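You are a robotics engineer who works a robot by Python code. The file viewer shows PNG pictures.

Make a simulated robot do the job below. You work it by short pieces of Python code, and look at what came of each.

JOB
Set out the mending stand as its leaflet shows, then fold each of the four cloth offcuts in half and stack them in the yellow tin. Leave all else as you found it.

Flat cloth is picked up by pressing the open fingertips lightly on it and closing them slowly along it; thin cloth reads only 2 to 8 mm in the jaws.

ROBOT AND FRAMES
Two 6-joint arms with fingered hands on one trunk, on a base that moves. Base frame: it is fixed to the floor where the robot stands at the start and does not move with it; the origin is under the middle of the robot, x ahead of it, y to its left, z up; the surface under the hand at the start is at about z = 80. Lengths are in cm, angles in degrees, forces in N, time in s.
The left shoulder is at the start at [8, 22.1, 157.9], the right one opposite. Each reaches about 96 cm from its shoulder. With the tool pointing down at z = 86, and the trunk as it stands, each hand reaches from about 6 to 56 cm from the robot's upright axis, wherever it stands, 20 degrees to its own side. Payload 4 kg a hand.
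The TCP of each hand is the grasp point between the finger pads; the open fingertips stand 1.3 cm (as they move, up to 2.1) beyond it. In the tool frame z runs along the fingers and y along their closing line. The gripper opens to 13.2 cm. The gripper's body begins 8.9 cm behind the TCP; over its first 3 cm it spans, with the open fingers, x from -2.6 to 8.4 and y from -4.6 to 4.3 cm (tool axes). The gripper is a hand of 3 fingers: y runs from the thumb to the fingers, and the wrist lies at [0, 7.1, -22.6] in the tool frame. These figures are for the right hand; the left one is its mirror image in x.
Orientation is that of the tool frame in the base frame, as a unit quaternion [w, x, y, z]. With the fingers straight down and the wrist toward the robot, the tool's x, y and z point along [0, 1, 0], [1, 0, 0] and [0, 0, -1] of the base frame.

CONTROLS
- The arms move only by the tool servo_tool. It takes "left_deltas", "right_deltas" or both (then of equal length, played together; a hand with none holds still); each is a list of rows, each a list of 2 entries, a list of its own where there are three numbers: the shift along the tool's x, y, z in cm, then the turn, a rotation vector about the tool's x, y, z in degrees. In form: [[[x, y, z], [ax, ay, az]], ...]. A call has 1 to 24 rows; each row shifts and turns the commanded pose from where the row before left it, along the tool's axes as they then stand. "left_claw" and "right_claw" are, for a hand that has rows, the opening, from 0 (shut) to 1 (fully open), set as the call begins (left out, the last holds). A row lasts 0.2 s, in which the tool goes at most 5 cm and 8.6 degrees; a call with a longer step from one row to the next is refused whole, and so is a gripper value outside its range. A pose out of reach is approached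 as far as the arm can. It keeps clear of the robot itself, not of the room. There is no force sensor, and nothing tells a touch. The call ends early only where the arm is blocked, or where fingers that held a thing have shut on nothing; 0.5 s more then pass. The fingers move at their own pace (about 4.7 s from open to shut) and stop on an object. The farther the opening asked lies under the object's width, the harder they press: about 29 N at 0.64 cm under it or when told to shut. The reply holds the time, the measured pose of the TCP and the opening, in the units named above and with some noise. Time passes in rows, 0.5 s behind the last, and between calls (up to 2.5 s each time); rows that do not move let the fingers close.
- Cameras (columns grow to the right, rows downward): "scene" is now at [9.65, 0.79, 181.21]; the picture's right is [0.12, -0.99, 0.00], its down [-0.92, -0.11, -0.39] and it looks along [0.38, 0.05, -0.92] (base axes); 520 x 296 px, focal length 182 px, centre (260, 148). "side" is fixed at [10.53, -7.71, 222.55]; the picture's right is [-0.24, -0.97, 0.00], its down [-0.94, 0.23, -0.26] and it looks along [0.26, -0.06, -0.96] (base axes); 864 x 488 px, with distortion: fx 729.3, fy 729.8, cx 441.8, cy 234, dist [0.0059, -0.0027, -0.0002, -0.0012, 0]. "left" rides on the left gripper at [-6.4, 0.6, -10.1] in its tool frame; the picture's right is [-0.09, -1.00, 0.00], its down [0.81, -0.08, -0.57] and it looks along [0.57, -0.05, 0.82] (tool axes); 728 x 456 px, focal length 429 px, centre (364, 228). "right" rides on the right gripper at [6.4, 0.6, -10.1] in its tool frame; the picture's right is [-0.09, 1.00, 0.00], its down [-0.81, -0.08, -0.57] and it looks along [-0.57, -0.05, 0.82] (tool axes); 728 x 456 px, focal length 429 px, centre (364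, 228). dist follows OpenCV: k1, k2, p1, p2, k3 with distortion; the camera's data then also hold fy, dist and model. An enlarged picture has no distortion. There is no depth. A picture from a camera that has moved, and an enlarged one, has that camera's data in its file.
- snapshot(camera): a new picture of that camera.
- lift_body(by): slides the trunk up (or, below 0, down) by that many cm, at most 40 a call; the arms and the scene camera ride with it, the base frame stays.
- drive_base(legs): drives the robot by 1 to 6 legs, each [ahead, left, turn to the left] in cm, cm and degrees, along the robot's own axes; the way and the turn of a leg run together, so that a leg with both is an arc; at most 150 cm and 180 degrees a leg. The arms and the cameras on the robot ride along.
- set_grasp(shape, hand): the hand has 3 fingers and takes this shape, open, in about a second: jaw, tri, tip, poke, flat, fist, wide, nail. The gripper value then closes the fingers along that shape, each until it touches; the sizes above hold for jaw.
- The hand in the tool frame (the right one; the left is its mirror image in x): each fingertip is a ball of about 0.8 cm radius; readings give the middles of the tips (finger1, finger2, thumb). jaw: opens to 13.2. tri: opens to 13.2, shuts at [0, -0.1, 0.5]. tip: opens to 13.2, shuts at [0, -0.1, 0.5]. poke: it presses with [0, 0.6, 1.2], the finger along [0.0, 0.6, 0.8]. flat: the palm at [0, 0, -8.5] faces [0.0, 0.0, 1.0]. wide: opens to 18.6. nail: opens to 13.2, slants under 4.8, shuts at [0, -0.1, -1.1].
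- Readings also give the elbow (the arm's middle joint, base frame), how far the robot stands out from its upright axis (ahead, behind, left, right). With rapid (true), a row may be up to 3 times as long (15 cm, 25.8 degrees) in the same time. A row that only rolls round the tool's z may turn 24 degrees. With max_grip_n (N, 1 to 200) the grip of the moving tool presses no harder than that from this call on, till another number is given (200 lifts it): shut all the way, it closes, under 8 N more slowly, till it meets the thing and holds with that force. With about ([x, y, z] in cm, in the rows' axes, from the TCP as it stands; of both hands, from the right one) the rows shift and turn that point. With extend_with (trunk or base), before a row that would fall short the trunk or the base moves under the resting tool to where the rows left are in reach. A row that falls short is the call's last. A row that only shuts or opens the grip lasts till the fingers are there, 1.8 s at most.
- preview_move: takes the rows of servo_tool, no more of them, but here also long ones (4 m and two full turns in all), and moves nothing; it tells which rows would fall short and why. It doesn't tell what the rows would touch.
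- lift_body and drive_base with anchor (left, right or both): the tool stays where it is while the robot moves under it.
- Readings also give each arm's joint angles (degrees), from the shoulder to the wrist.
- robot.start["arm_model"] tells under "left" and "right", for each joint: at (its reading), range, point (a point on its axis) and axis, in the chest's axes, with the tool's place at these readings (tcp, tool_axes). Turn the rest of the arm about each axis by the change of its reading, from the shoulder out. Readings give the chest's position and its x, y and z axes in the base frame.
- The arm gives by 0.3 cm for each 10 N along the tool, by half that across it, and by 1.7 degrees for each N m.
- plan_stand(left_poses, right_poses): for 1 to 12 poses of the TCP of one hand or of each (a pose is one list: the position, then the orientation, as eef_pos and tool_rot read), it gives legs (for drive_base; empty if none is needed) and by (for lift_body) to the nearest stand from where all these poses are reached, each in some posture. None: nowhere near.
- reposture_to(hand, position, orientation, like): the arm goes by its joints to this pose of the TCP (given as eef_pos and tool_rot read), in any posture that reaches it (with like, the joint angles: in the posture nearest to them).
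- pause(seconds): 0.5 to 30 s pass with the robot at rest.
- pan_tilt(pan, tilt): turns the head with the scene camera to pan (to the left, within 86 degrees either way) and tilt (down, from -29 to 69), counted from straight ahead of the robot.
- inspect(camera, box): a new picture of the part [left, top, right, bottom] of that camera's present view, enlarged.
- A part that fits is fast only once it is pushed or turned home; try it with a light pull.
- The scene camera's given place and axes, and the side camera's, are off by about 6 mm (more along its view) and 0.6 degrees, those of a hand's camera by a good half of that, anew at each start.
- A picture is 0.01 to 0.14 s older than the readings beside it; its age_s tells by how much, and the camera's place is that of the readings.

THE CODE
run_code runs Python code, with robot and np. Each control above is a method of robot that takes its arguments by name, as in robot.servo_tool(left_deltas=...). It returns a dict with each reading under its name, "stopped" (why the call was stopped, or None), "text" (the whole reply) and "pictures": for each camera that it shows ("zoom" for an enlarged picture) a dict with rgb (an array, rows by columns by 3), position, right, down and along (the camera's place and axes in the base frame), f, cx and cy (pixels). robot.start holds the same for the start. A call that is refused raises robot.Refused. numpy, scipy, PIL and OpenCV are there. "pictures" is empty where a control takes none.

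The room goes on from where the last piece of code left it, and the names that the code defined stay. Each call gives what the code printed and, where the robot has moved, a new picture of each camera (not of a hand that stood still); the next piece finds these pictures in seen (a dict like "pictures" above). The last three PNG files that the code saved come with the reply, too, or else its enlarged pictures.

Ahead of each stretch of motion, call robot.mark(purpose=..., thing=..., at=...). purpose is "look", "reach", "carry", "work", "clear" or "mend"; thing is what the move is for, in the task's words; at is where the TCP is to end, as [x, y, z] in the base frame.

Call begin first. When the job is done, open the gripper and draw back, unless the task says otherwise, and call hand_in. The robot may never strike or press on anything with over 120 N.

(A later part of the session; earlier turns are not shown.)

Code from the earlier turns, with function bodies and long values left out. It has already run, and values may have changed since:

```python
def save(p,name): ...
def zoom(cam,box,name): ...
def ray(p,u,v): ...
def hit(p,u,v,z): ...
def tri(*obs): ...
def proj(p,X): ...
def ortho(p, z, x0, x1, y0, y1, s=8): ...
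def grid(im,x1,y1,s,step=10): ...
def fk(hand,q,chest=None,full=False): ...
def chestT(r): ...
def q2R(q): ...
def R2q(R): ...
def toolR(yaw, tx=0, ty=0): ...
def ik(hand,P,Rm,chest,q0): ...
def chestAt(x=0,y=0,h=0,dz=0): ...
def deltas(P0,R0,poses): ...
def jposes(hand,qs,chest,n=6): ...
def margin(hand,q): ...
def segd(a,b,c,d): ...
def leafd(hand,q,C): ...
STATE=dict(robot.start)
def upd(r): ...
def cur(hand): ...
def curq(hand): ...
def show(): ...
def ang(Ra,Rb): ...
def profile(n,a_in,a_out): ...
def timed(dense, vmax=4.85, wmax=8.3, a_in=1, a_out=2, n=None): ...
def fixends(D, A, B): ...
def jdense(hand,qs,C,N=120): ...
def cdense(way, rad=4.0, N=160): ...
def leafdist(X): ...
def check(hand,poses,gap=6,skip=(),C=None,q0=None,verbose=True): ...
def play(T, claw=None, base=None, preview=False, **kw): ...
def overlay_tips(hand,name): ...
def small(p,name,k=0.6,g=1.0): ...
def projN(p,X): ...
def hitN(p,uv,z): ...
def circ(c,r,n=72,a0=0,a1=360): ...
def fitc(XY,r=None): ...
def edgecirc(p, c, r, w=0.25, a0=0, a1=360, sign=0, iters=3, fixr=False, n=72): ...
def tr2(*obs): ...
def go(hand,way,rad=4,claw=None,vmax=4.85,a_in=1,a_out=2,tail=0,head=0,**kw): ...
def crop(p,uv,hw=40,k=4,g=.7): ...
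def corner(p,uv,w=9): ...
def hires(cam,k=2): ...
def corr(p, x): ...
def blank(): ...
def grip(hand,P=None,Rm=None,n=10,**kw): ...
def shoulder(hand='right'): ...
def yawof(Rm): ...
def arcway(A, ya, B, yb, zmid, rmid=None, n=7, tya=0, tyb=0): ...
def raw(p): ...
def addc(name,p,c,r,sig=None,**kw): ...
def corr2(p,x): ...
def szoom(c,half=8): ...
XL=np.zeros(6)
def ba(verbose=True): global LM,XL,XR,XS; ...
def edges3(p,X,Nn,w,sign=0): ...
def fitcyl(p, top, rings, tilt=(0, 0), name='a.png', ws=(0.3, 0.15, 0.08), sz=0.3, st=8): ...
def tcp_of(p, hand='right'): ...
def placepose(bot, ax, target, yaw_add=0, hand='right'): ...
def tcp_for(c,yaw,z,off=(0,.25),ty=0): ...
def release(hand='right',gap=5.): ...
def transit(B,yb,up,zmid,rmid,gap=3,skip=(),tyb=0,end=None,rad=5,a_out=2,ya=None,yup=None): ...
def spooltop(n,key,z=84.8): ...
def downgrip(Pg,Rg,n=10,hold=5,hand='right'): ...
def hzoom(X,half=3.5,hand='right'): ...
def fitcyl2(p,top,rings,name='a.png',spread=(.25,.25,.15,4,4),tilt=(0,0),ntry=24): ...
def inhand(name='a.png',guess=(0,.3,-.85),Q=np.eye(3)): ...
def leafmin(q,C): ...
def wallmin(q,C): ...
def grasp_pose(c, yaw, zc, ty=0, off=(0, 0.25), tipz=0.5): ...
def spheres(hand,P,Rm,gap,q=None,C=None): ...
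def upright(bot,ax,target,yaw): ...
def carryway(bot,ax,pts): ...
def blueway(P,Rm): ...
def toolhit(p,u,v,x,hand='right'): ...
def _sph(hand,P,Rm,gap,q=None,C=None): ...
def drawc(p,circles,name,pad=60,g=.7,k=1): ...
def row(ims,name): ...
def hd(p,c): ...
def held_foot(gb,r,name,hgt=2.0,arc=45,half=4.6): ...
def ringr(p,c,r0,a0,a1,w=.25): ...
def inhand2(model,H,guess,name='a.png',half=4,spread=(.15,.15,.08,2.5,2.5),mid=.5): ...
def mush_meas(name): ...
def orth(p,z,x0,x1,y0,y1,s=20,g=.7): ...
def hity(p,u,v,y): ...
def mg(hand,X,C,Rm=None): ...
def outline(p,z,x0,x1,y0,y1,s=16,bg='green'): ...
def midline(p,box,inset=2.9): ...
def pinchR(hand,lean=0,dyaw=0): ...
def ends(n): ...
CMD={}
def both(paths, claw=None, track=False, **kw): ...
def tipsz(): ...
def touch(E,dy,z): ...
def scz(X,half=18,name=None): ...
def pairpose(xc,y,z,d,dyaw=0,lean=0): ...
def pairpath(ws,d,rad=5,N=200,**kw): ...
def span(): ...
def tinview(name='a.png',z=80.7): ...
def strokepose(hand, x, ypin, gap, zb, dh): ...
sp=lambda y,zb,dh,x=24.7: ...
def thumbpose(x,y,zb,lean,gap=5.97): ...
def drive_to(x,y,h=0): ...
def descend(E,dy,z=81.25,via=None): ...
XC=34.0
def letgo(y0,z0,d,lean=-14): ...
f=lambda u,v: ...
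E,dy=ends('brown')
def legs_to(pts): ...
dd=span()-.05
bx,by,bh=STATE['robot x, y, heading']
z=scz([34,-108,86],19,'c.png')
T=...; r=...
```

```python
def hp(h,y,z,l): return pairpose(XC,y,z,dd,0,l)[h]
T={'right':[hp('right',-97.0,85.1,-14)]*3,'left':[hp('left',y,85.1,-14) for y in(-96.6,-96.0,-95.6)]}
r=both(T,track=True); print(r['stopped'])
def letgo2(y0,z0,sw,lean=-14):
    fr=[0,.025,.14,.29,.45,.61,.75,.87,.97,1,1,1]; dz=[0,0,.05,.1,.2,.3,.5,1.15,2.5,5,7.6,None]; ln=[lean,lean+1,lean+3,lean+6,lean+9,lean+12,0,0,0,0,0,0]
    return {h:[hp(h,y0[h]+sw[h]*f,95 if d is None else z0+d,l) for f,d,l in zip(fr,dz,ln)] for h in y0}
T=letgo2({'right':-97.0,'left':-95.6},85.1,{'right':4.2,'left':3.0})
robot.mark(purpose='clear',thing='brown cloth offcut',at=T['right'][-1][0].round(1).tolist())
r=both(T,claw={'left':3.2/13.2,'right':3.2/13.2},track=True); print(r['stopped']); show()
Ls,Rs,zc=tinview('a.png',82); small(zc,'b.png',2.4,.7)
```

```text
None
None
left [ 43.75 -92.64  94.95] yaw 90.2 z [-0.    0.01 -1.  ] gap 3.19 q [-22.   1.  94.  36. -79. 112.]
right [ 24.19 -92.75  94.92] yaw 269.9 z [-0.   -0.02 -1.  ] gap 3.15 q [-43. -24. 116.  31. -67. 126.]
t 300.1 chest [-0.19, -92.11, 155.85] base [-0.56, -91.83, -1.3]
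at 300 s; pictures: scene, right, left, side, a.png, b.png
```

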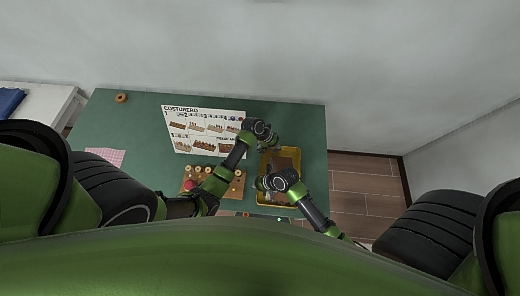

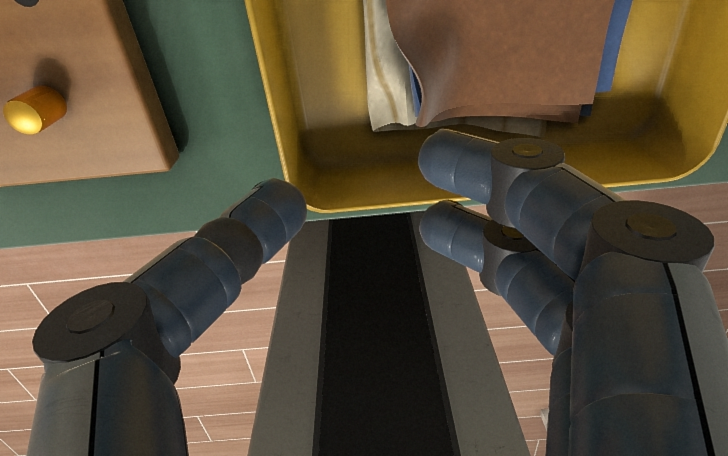

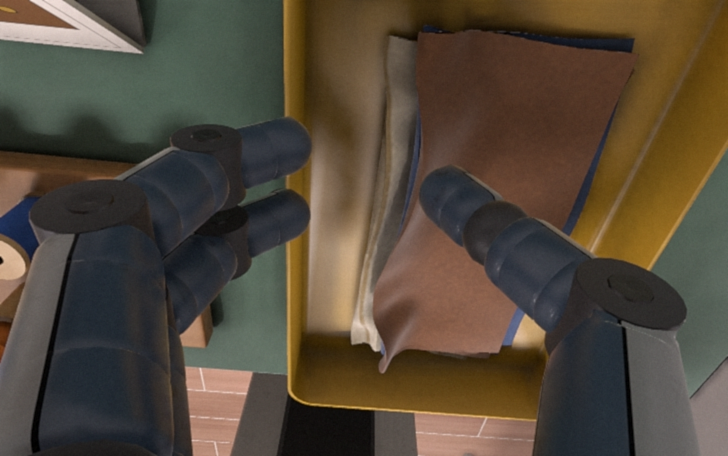

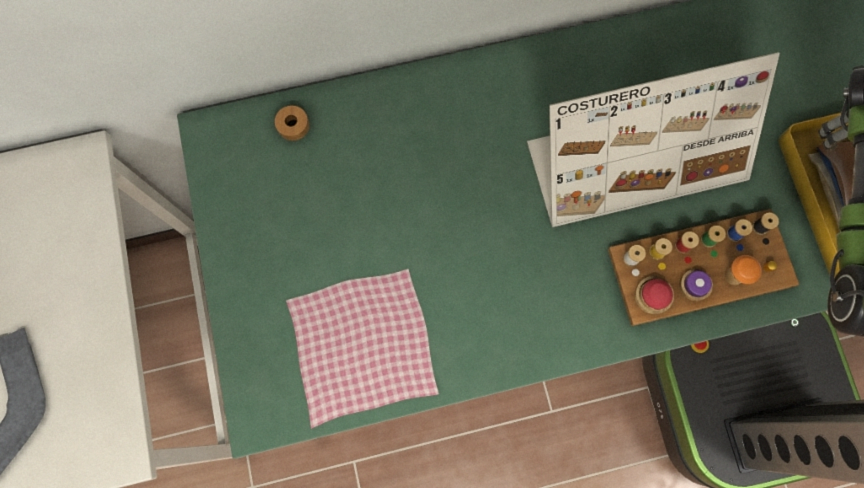

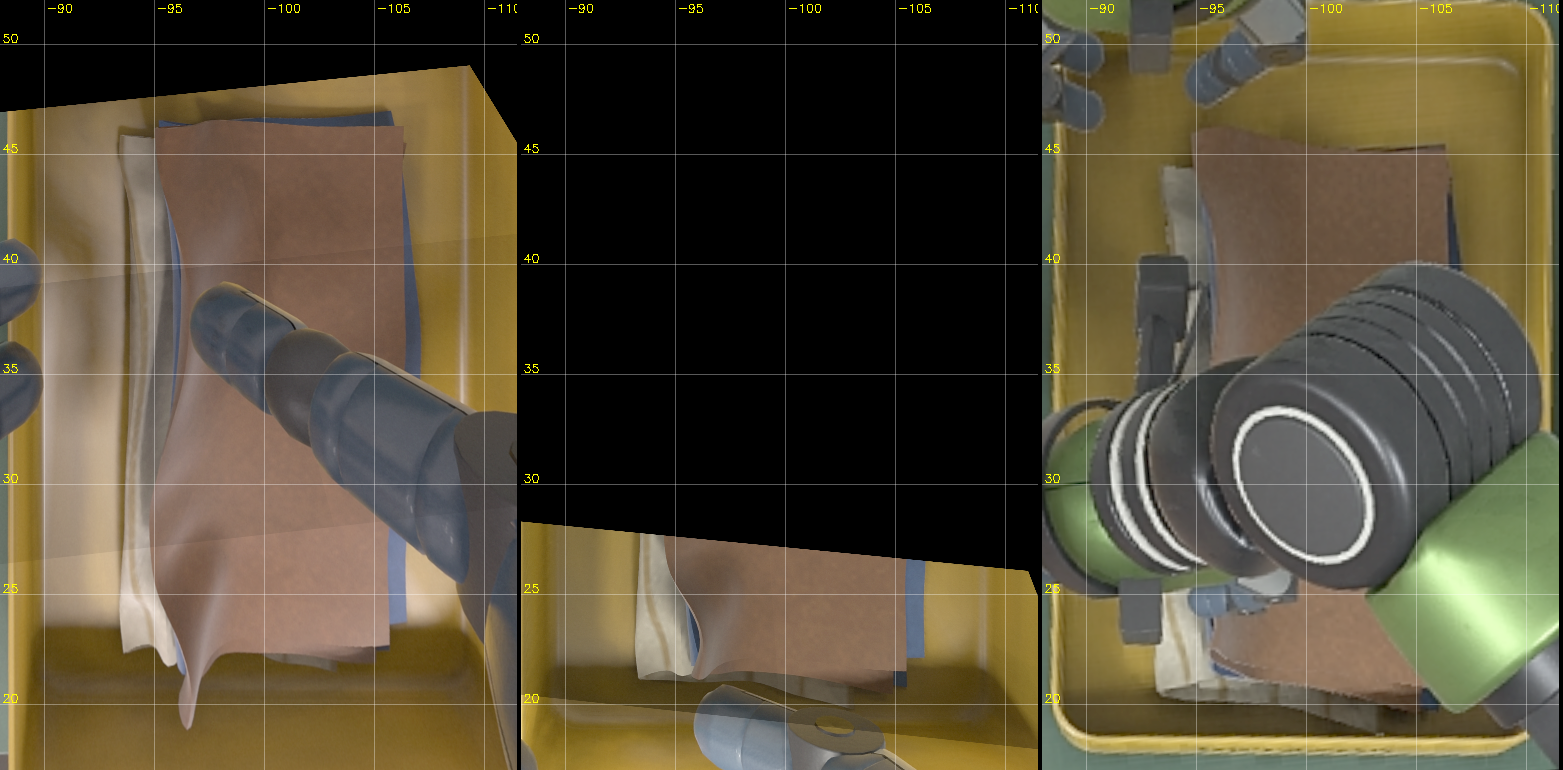

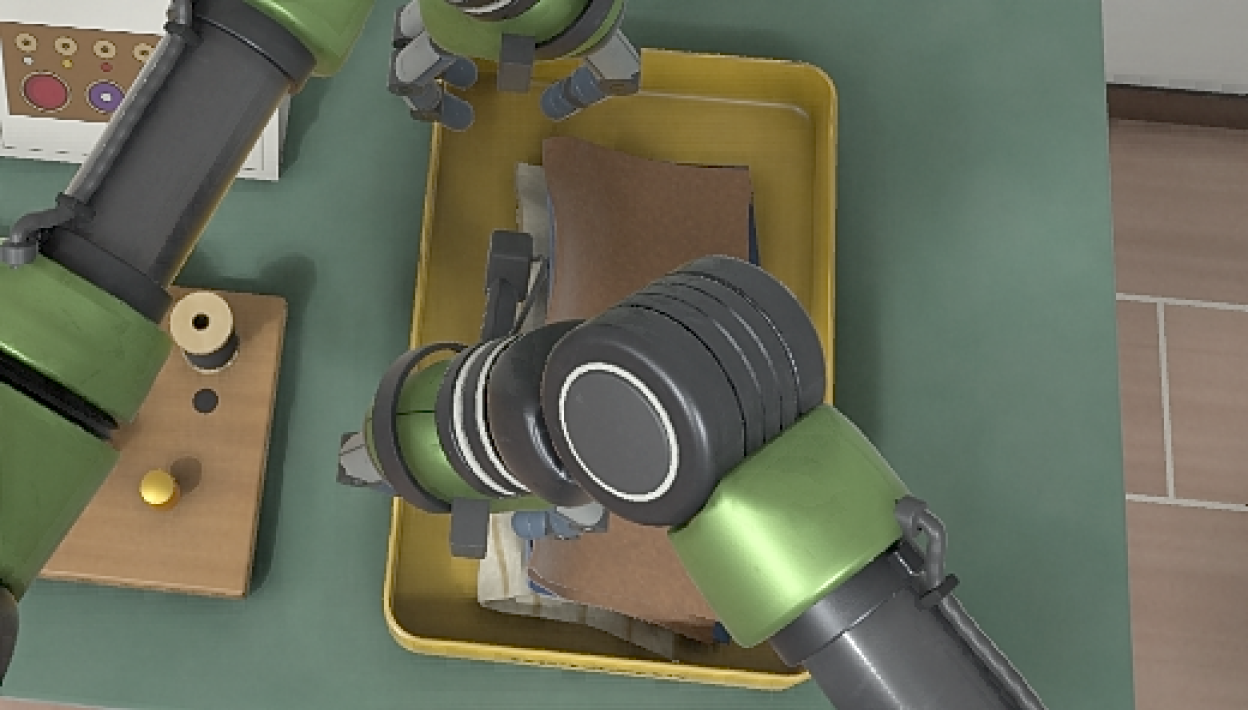

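```python
a=hzoom([22.5,-97,83],4.5,'right'); b=hzoom([22.5,-97,83],4.5,'left'); c_=scz([22,-99,82],4)
small(a,'a.png',1.4,.6); small(b,'b.png',1.4,.6); small(c_,'c.png',2.4,.6)
```

```text
at 300 s; pictures: a.png, b.png, c.png
```

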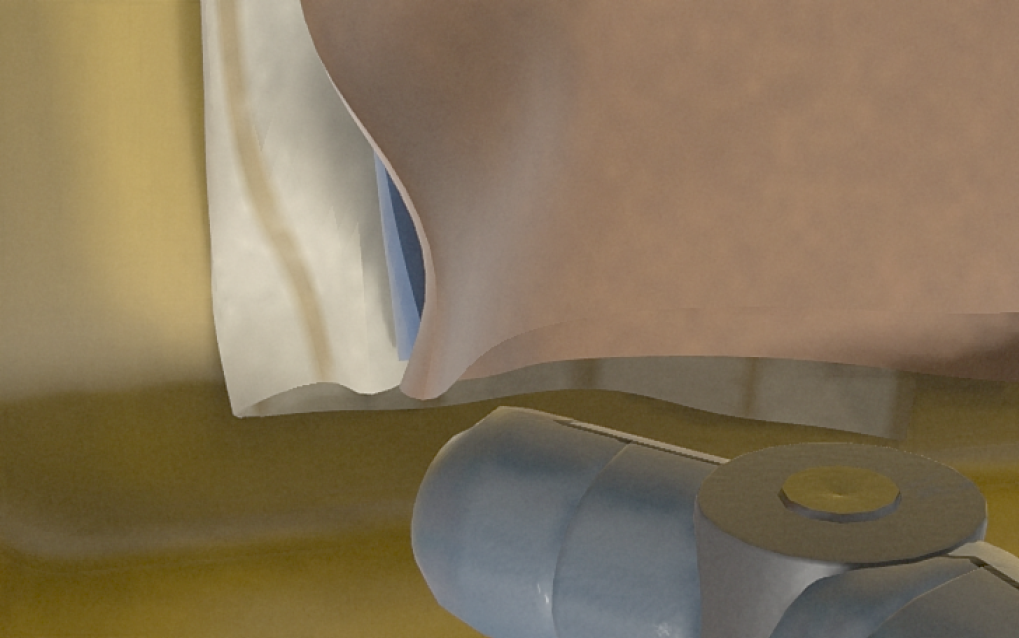

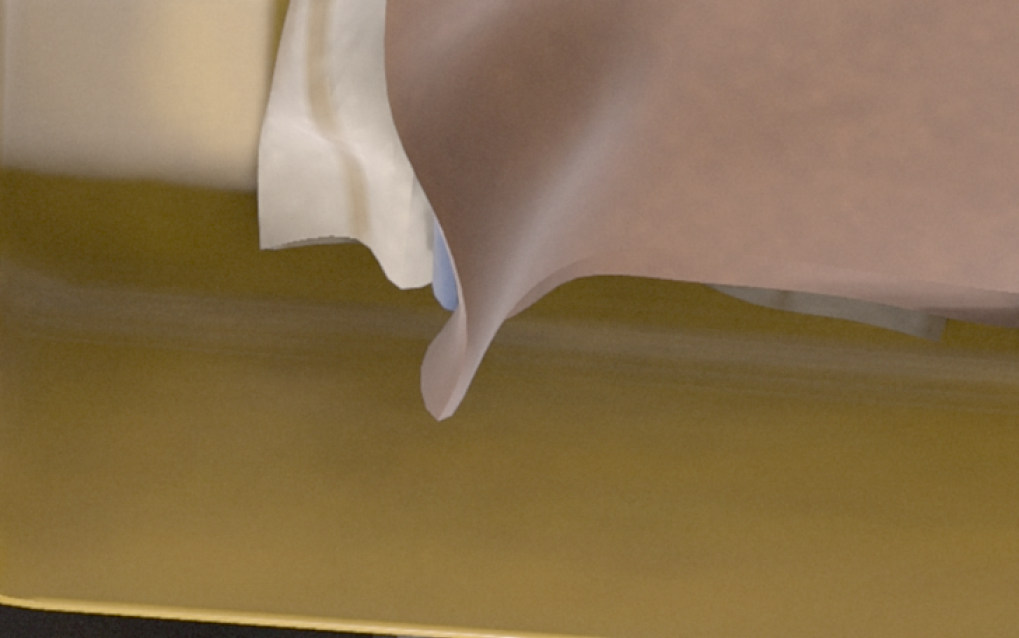

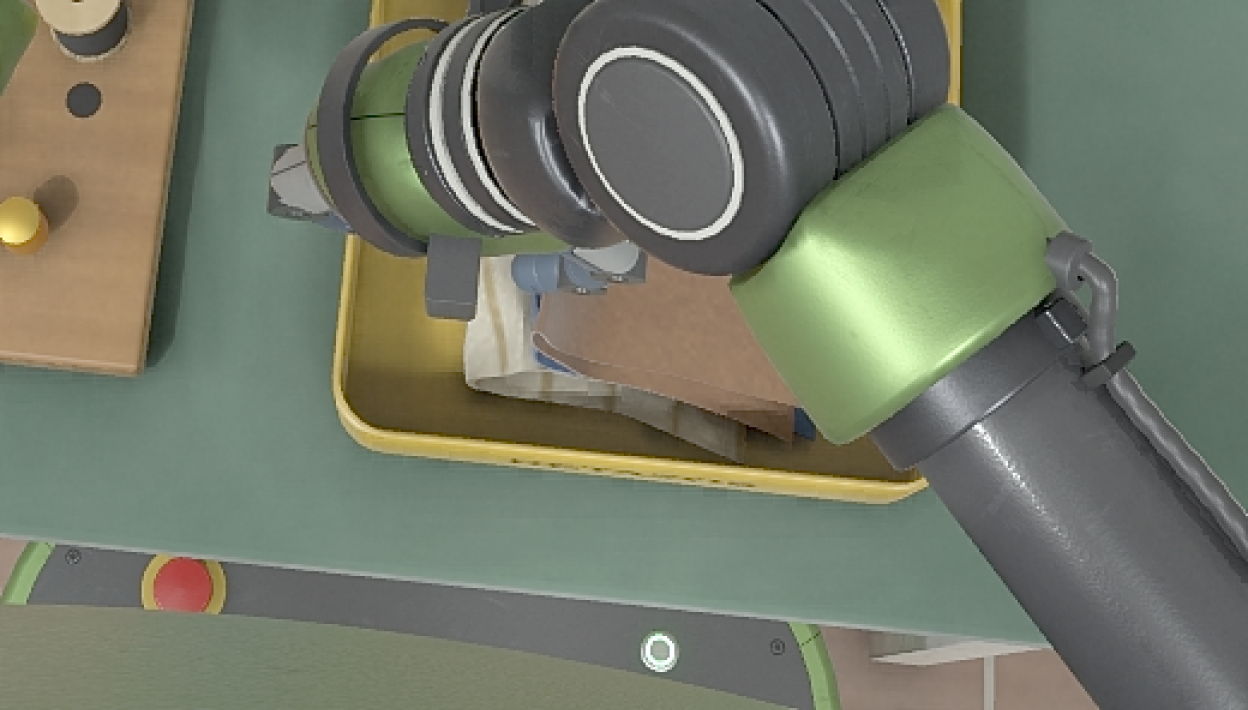

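```python
print('brown cusp',tr2((a,f(428,399)),(b,f(443,420))))
print('blue fold',tr2((a,f(402,360)),(b,f(448,308))))
print('brown trough',tr2((a,f(560,322)),(b,f(590,258))))
b2=hzoom([45,-97,83],4.5,'left'); c2_=scz([45,-99,82],4); small(b2,'a.png',1.4,.6); small(c2_,'b.png',2.4,.6)
```

```text
brown cusp (array([ 22.12, -95.96,  84.39]), [0.15, 0.15])
blue fold (array([ 21.92, -95.98,  82.43]), [0.26, 0.26])
brown trough (array([ 21.79, -98.23,  81.26]), [0.09, 0.09])
at 300 s; pictures: a.png, b.png
```

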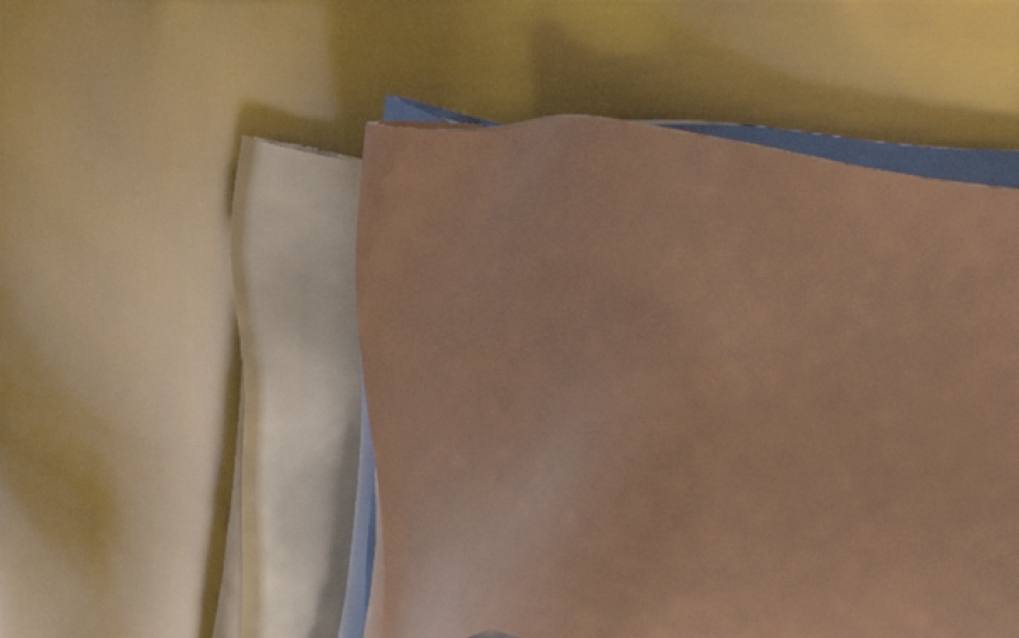

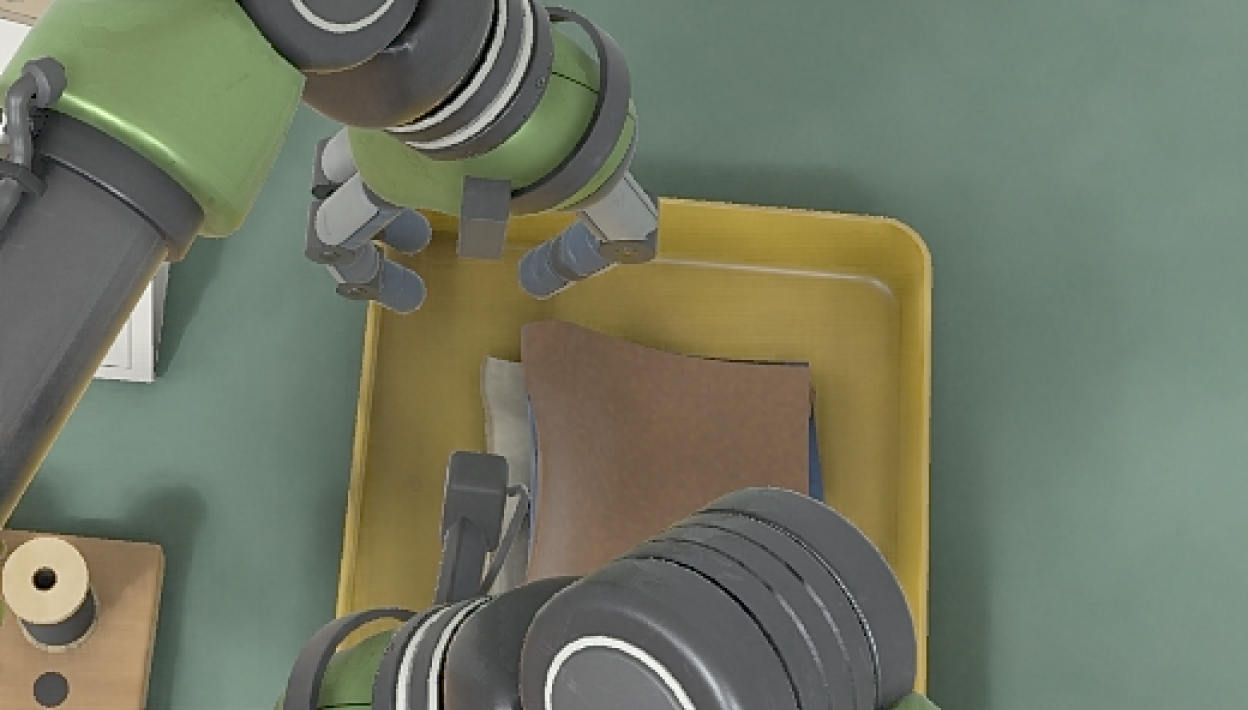

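```python
E,dy=ends('pink')
robot.mark(purpose='reach',thing='pink checked cloth offcut',at=[*E['right'].round(1).tolist(),81.3])
r=upd(robot.drive_base(legs=legs_to([(-0.5,0.3)]))); print(r['stopped']); show()
```

```text
None
left [44.64 -2.77 95.  ] yaw 89.4 z [-0.    0.01 -1.  ] gap 3.19 q [-22.   1.  94.  36. -79. 112.]
right [25.02 -2.6  94.97] yaw 269.1 z [-0.   -0.02 -1.  ] gap 3.15 q [-43. -24. 116.  30. -67. 126.]
t 304.9 chest [0.63, -1.53, 155.86] base [0.28, -1.85, -2.0]
at 305 s; pictures: scene, right, left, side
```

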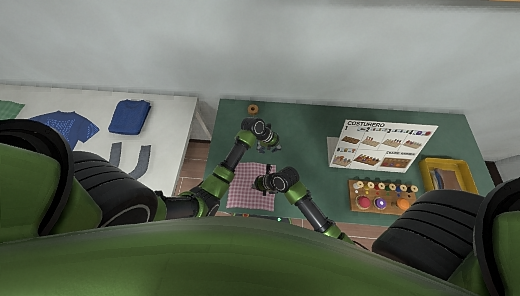

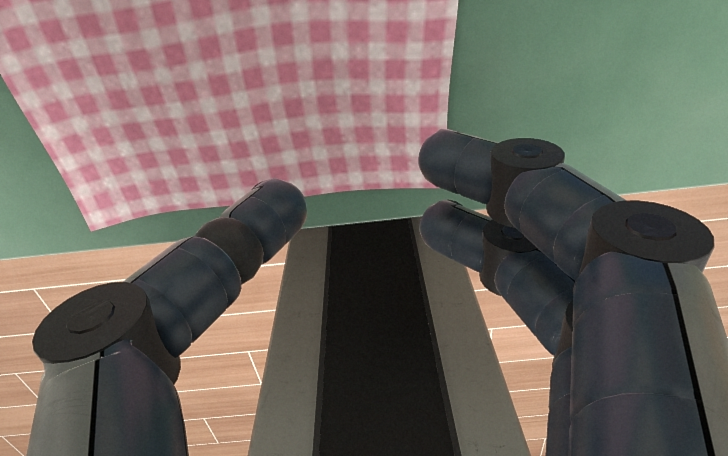

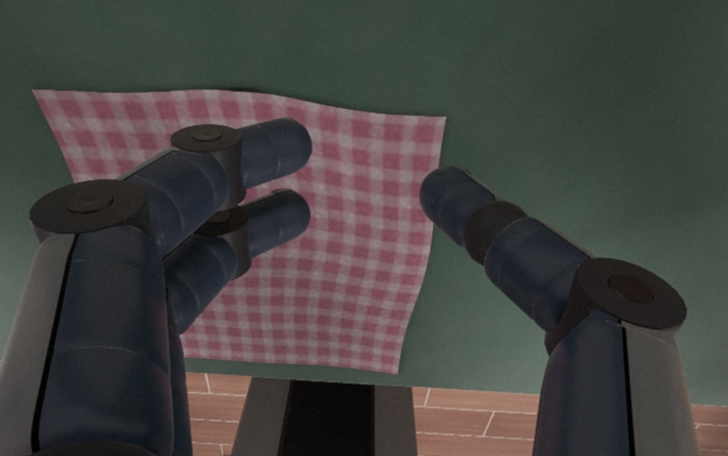

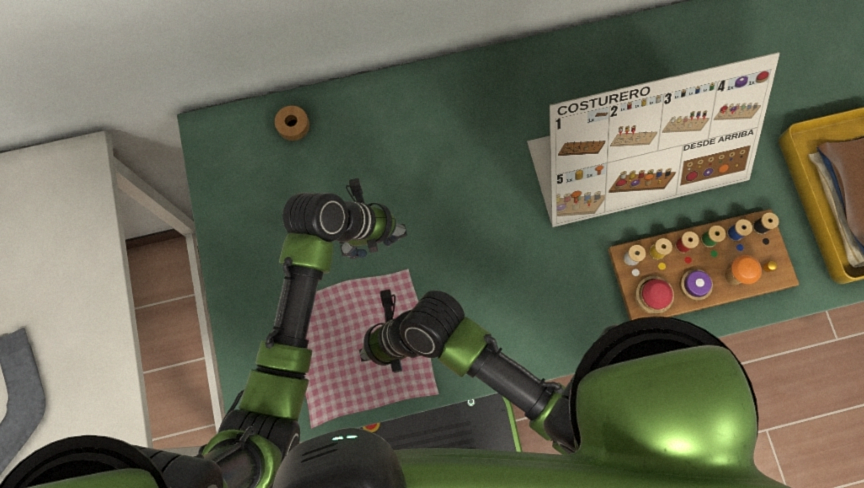

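```python
Ll=corr2(dict(seen['left']),XL); X=[hit(Ll,u,v,80.2) for u,v in((32,89),(446,117))]; print(X,(X[0]+X[1])/2)
D={h:cdense([cur(h),(np.r_[E[h],87.5],pinchR(h,0,dy)),(np.r_[E[h],85.],pinchR(h,0,dy))],3,150) for h in('right','left')}; T=timed(D,vmax=4.0,a_in=1,a_out=2)
for h in T: check(h,T[h]+[(np.r_[E[h],81.25],pinchR(h,0,dy))],4.5)
r=both(T,claw={'left':4.5/13.2,'right':4.5/13.2}); print(r['stopped']); show()
if not r['stopped']:
    r=touch(E,dy,81.25); print(r['stopped']); show(); tipsz()
```

```text
[array([41.76, 16.56, 80.2 ]), array([42.18, -7.8 , 80.2 ])] [41.97  4.38 80.2 ]
right 6 rows; joint margin (np.float64(33.7), 0, [-46.0, -23.0, 113.0, 30.0, -64.0, 128.0]) max step 8 end q [-62. -15.  86.  30. -40. 132.] near: {'table': (-0.2, 'tip', 5)}
left 6 rows; joint margin (np.float64(36.6), 0, [-21.0, -0.0, 93.0, 37.0, -78.0, 110.0]) max step 9 end q [-14.  -5.  77.  41. -66.  91.] near: {'table': (-0.2, 'tip', 5)}
None
left [39.58  4.52 84.99] yaw 89.9 z [ 0.    0.02 -1.  ] gap 4.52 q [-14.  -8.  87.  40. -71.  96.]
right [19.95  4.44 85.02] yaw 270.0 z [-0.01 -0.02 -1.  ] gap 4.48 q [-63. -17.  95.  26. -45. 137.]
t 306.5 chest [0.68, -1.71, 155.86] base [0.28, -1.88, -2.0]
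None
left [39.61  4.5  81.5 ] yaw 90.2 z [ 0.    0.01 -1.  ] gap 4.56 q [-14.  -6.  78.  42. -66.  91.]
right [19.95  4.67 81.52] yaw 270.0 z [ 0.01 -0.01 -1.  ] gap 4.48 q [-63. -15.  86.  29. -39. 134.]
t 308.1 chest [0.54, -1.72, 155.88] base [0.27, -1.88, -2.0]
left cmd-meas [-0.03  0.09 -0.25] tip bottoms [np.float64(80.26), np.float64(80.27), np.float64(80.32)] [[-1.17, 3.12, 0.47], [1.14, 3.15, 0.45], [0.0, -3.06, 0.36]]
right cmd-meas [-0.01 -0.11 -0.27] tip bottoms [np.float64(80.2), np.float64(80.28), np.float64(80.34)] [[1.22, 2.97, 0.56], [-1.19, 3.07, 0.47], [-0.03, -3.06, 0.34]]
at 308 s; pictures: scene, right, left, side
```

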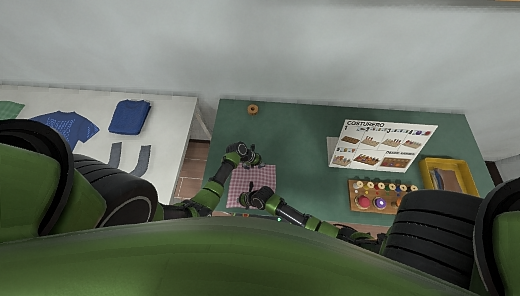

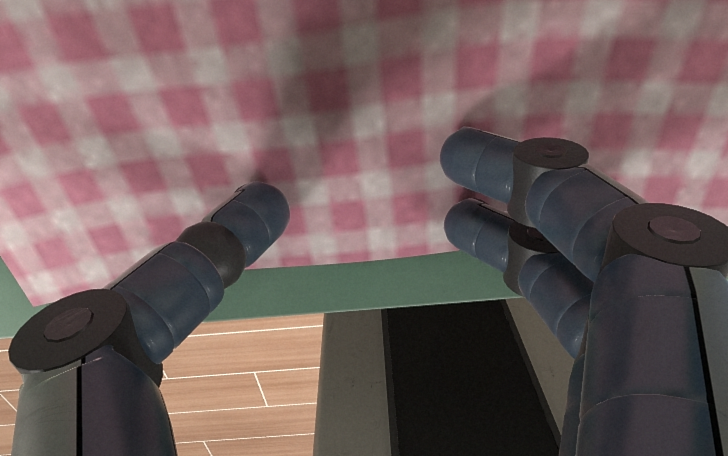

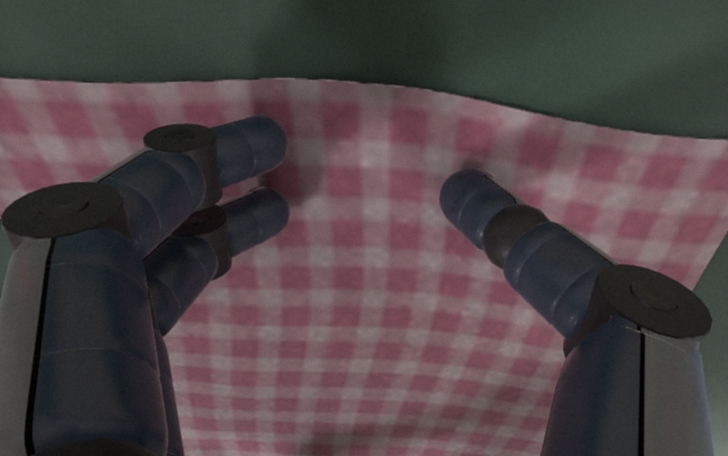

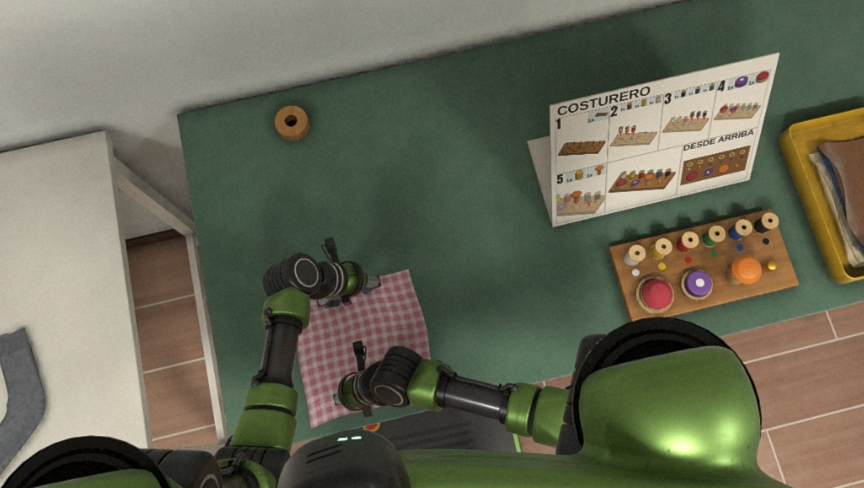

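```python
robot.mark(purpose='work',thing='pink checked cloth offcut',at=[*E['right'].round(1).tolist(),81.5])
r=both({h:[CMD[h]]*9 for h in E},claw={'left':0,'right':0},track=True,max_grip_n=25)
print(r['stopped']); show(); tipsz()
```

```text
None
left [39.53  4.59 81.34] yaw 90.2 z [-0.    0.01 -1.  ] gap 1.1 q [-14.  -6.  78.  42. -66.  91.]
right [20.02  4.66 81.4 ] yaw 269.9 z [ 0.01 -0.02 -1.  ] gap 1.18 q [-63. -15.  86.  28. -39. 134.]
t 312.4 chest [0.62, -1.68, 155.86] base [0.27, -1.88, -2.0]
left cmd-meas [ 0.05  0.   -0.09] tip bottoms [np.float64(80.48), np.float64(80.38), np.float64(80.51)] [[-1.21, -0.21, 0.06], [1.21, -0.37, 0.15], [-0.01, -1.65, 0.01]]
right cmd-meas [-0.08 -0.1  -0.15] tip bottoms [np.float64(80.32), np.float64(80.58), np.float64(80.55)] [[1.19, -0.39, 0.28], [-1.19, 0.52, 0.02], [-0.01, -1.41, 0.03]]
at 312 s; pictures: scene, right, left, side
```

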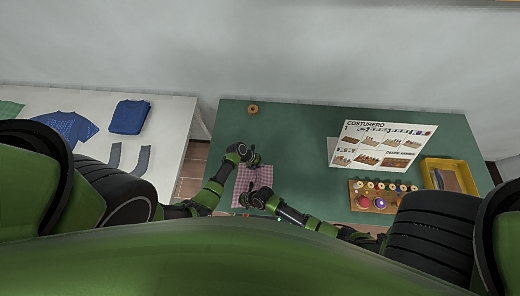

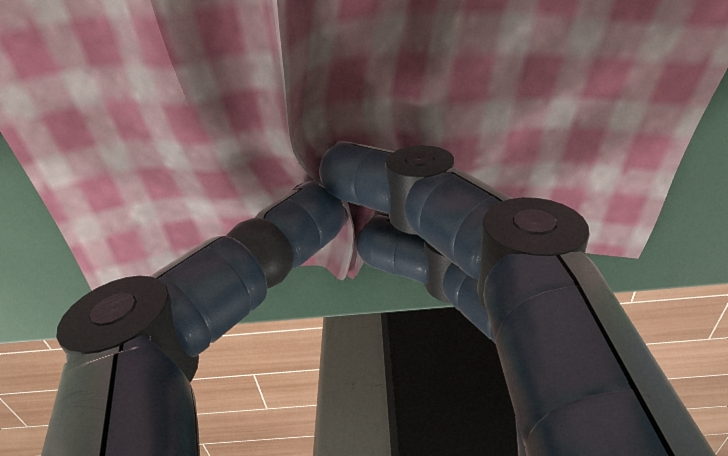

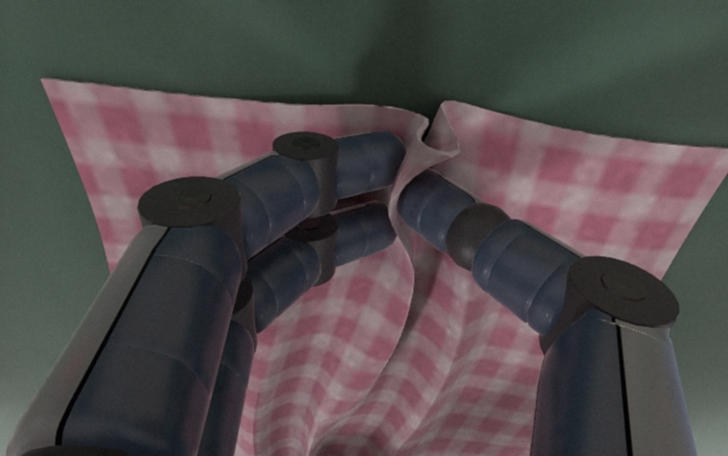

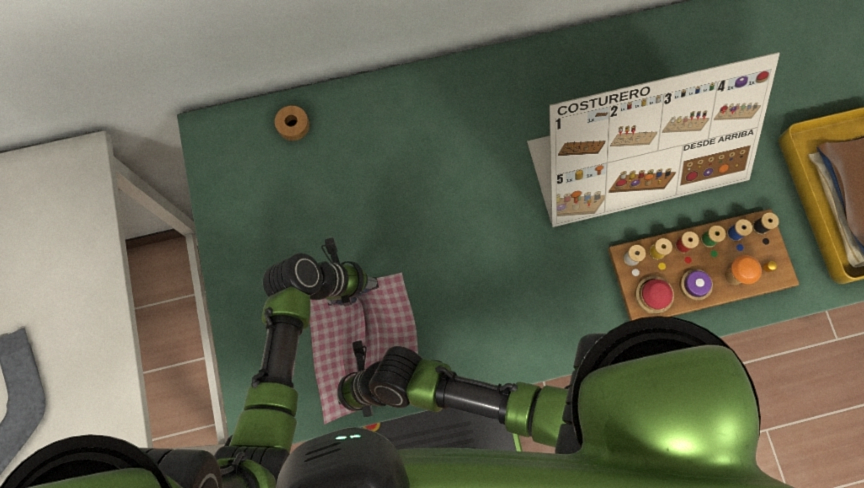

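```python
dd=span()-.05; c=(cur('left')[0]+cur('right')[0])/2; print(dd,c)
bx,by,bh=STATE['robot x, y, heading']
T=pairpath([(c[0],c[1],93,dy,0),(33.6+bx,by-5.5,106.5,0,0)],dd,rad=5,vmax=2.7,a_in=3,a_out=3)
for h in T: check(h,T[h],1)
robot.mark(purpose='work',thing='pink checked cloth offcut',at=T['right'][-1][0].round(1).tolist())
r=both(T); print(r['stopped']); show()
z=scz([34,by-5,100],16,'a.png')
```

```text
19.46021783579056 [29.77  4.62 81.37]
right 15 rows; joint margin (np.float64(9.5), 14, [-33.0, -27.0, 138.0, 33.0, -88.0, 126.0]) max step 5 end q [-33. -27. 138.  33. -88. 126.] near: {'table': (0.6, 'tip', 0)}
left 15 rows; joint margin (np.float64(24.2), 14, [-29.0, 6.0, 108.0, 33.0, -91.0, 128.0]) max step 5 end q [-29.   6. 108.  33. -91. 128.] near: {'table': (0.6, 'tip', 0)}
None
left [ 43.7   -7.53 106.38] yaw 90.1 z [-0.    0.02 -1.  ] gap 1.06 q [-29.   5. 108.  32. -91. 129.]
right [ 24.23  -7.47 106.35] yaw 270.3 z [-0.   -0.02 -1.  ] gap 1.06 q [-33. -28. 138.  33. -88. 126.]
t 315.9 chest [0.69, -1.78, 155.86] base [0.27, -1.88, -2.0]
at 316 s; pictures: scene, right, left, side, a.png
```

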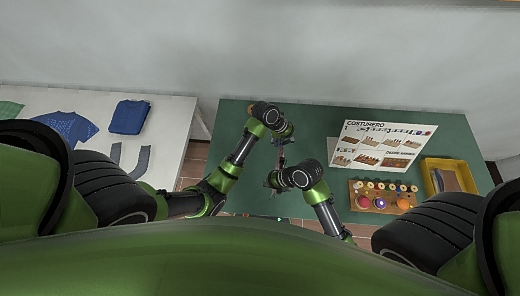

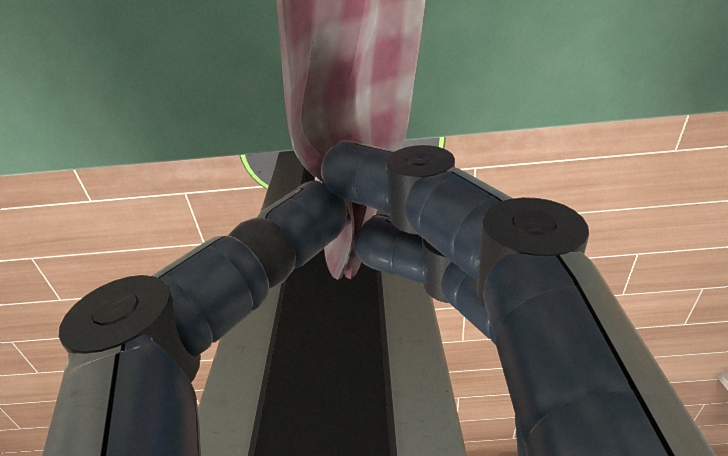

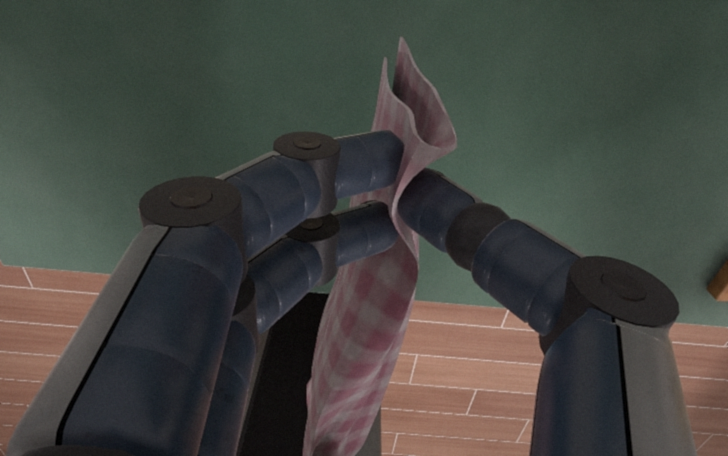

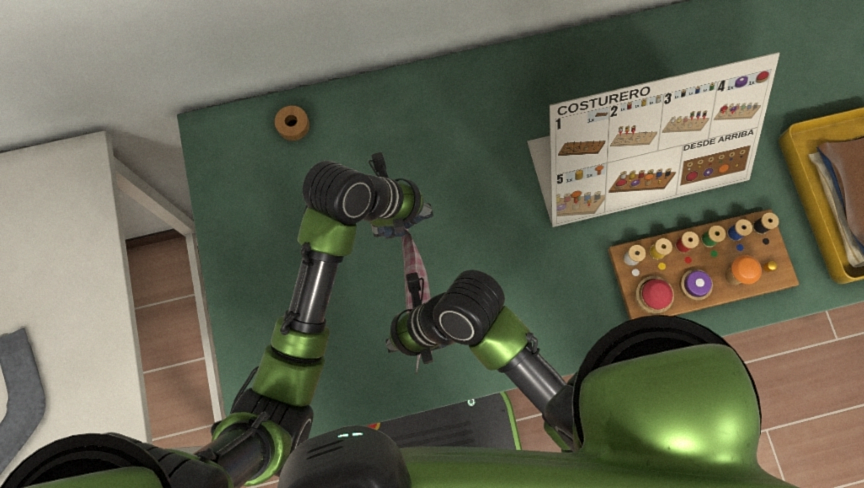

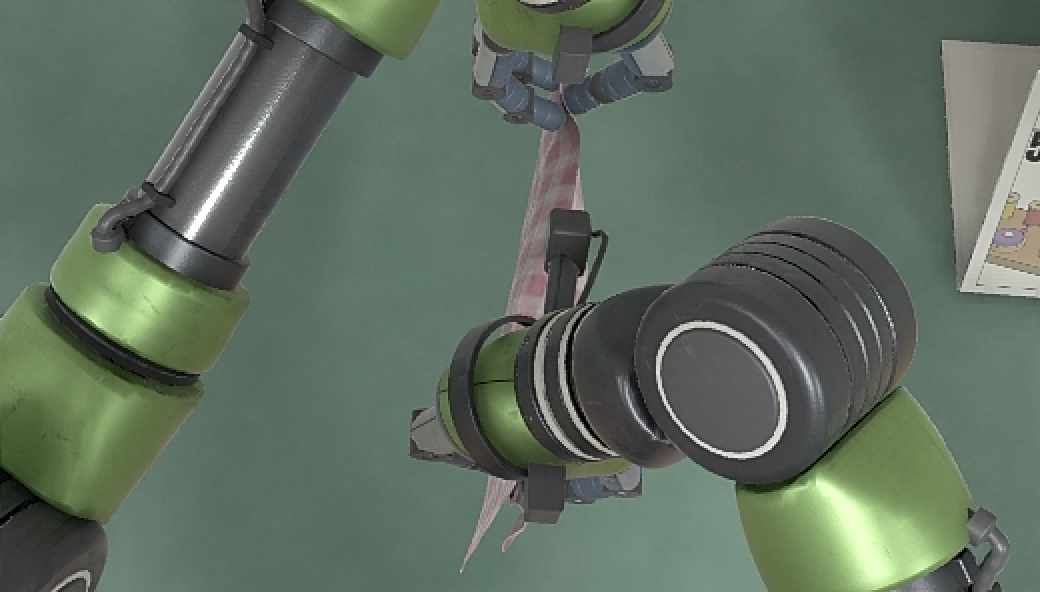

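```python
robot.mark(purpose='carry',thing='pink checked cloth offcut',at=[24.2,-97.2,85.6])
r=upd(robot.drive_base(legs=legs_to([(-0.5,-91)]))); print(r['stopped']); show()
z=scz([34,-100,90],19,'a.png')
```

```text
None
left [ 42.86 -95.73 106.43] yaw 90.5 z [-0.    0.02 -1.  ] gap 1.06 q [-29.   5. 108.  32. -91. 129.]
right [ 23.4  -95.82 106.36] yaw 270.8 z [-0.   -0.02 -1.  ] gap 1.06 q [-33. -28. 138.  33. -88. 126.]
t 321.1 chest [-0.2, -90.27, 155.86] base [-0.53, -90.59, -1.8]
at 321 s; pictures: scene, right, left, side, a.png
```

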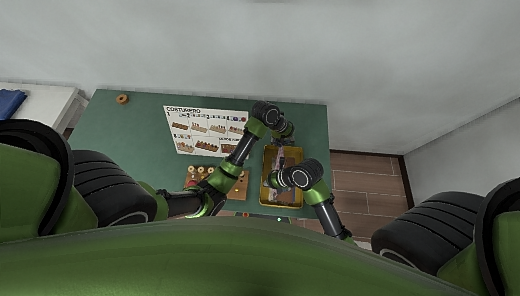

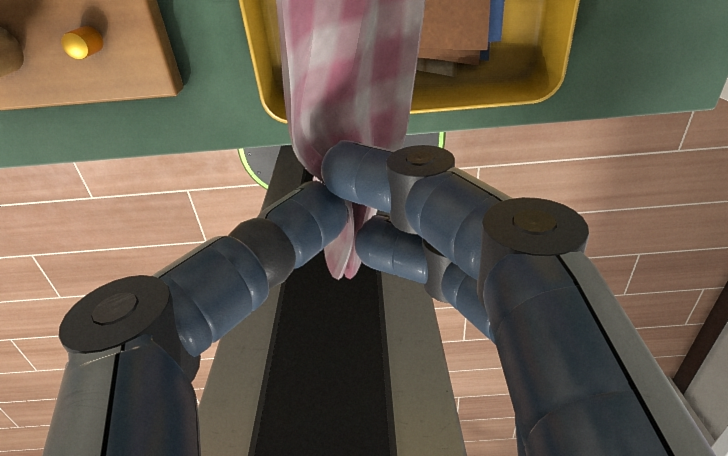

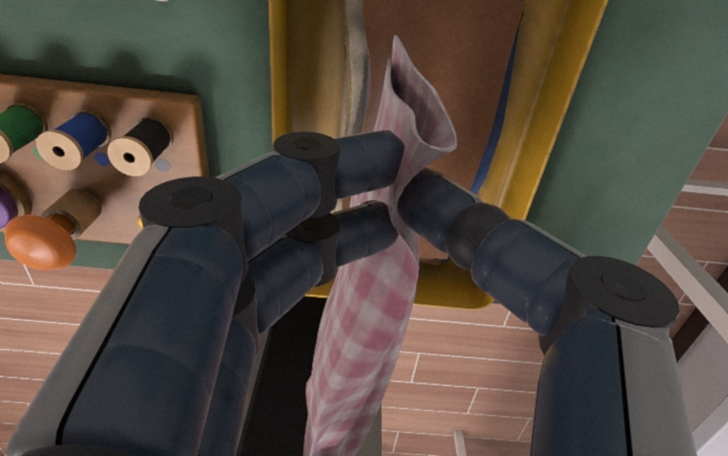

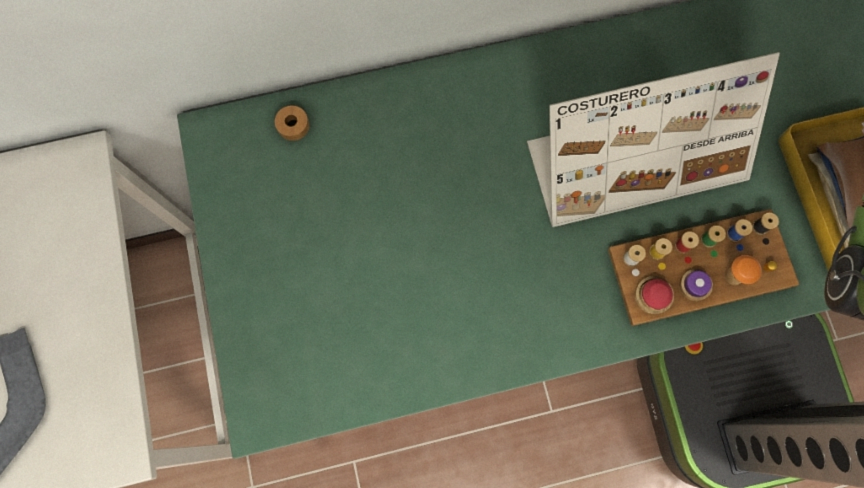

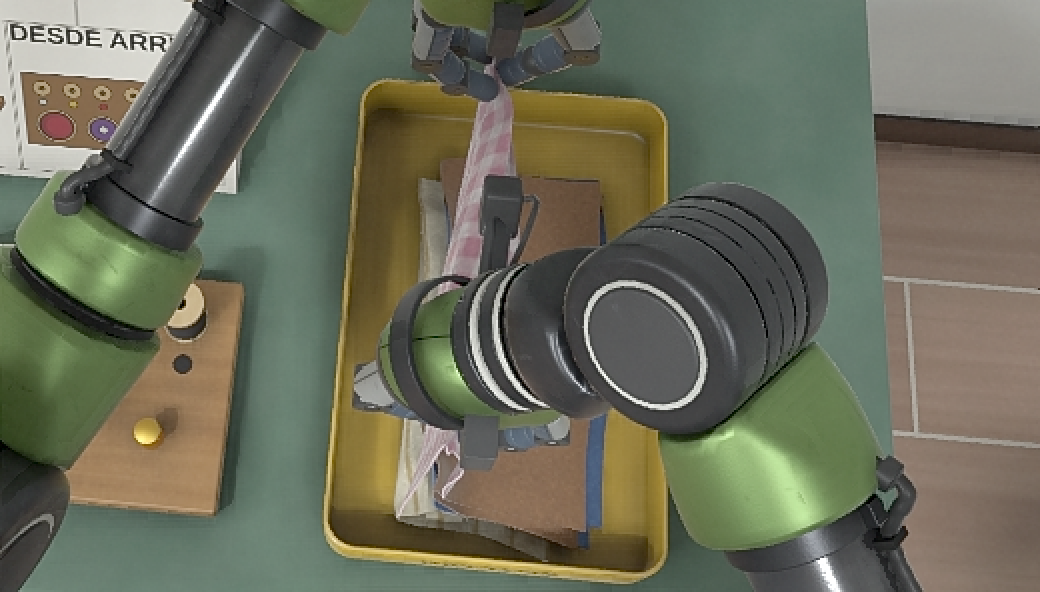

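```python
T=pairpath([(XC,-113.5,104,1,-8),(XC,-117.2,99,2,-14),(XC,-116.3,95,2,-14)],dd,rad=[6,3],vmax=3.2,a_in=2,a_out=2)
for h in T: check(h,T[h],1)
r=both(T); print(r['stopped']); show(); z=scz([34,-108,86],19,'c.png')
if not r['stopped']:
    T=pairpath([(XC,-109.5,91.0,3,-14),(XC,-102,87.1,4,-14),(XC,-96.5,85.6,4.2,-14)],dd,rad=[4,4],vmax=1.8,a_in=2,a_out=3)
    for h in T: check(h,T[h],1)
    r=both(T); print(r['stopped']); show()
    Ls,Rs,zc=tinview('a.png',82.5); small(zc,'b.png',2.4,.7); small(z,'c.png',2,.7)
```

```text
right 11 rows; joint margin (np.float64(5.1), 6, [12.0, -31.0, 135.0, 31.0, -110.0, 85.0]) max step 8 end q [ 14. -30. 122.  24. -99.  75.] near: {}
left 11 rows; joint margin (np.float64(25.4), 0, [-30.0, 6.0, 106.0, 33.0, -90.0, 129.0]) max step 6 end q [-43.  20.  65.  45. -51. 119.] near: {}
None
left [  43.71 -115.99   94.99] yaw 91.8 z [-0.   -0.22 -0.97] gap 1.03 q [-44.  20.  66.  44. -52. 120.]
right [  24.37 -116.72   95.02] yaw 271.9 z [ 0.   -0.25 -0.97] gap 1.06 q [ 15. -31. 122.  24. -99.  74.]
t 324.6 chest [-0.17, -90.43, 155.86] base [-0.53, -90.59, -1.8]
right 15 rows; joint margin (np.float64(17.1), 0, [12.0, -31.0, 121.0, 24.0, -98.0, 76.0]) max step 5 end q [-41. -21. 100.  23. -67. 118.] near: {'table': (3.9, 'tip', 14)}
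left 15 rows; joint margin (np.float64(53.7), 0, [-43.0, 19.0, 66.0, 45.0, -52.0, 118.0]) max step 2 end q [-22.   4.  70.  56. -60.  94.] near: {'table': (3.9, 'tip', 14)}
None
left [ 43.54 -95.75  85.55] yaw 94.4 z [-0.   -0.23 -0.97] gap 1.03 q [-22.   3.  72.  56. -59.  95.]
right [ 24.12 -97.23  85.5 ] yaw 274.2 z [-0.   -0.26 -0.96] gap 1.06 q [-41. -21. 100.  23. -66. 119.]
t 328.3 chest [-0.2, -90.33, 155.86] base [-0.53, -90.59, -1.8]
at 328 s; pictures: scene, right, left, side, a.png, b.png, c.png
```

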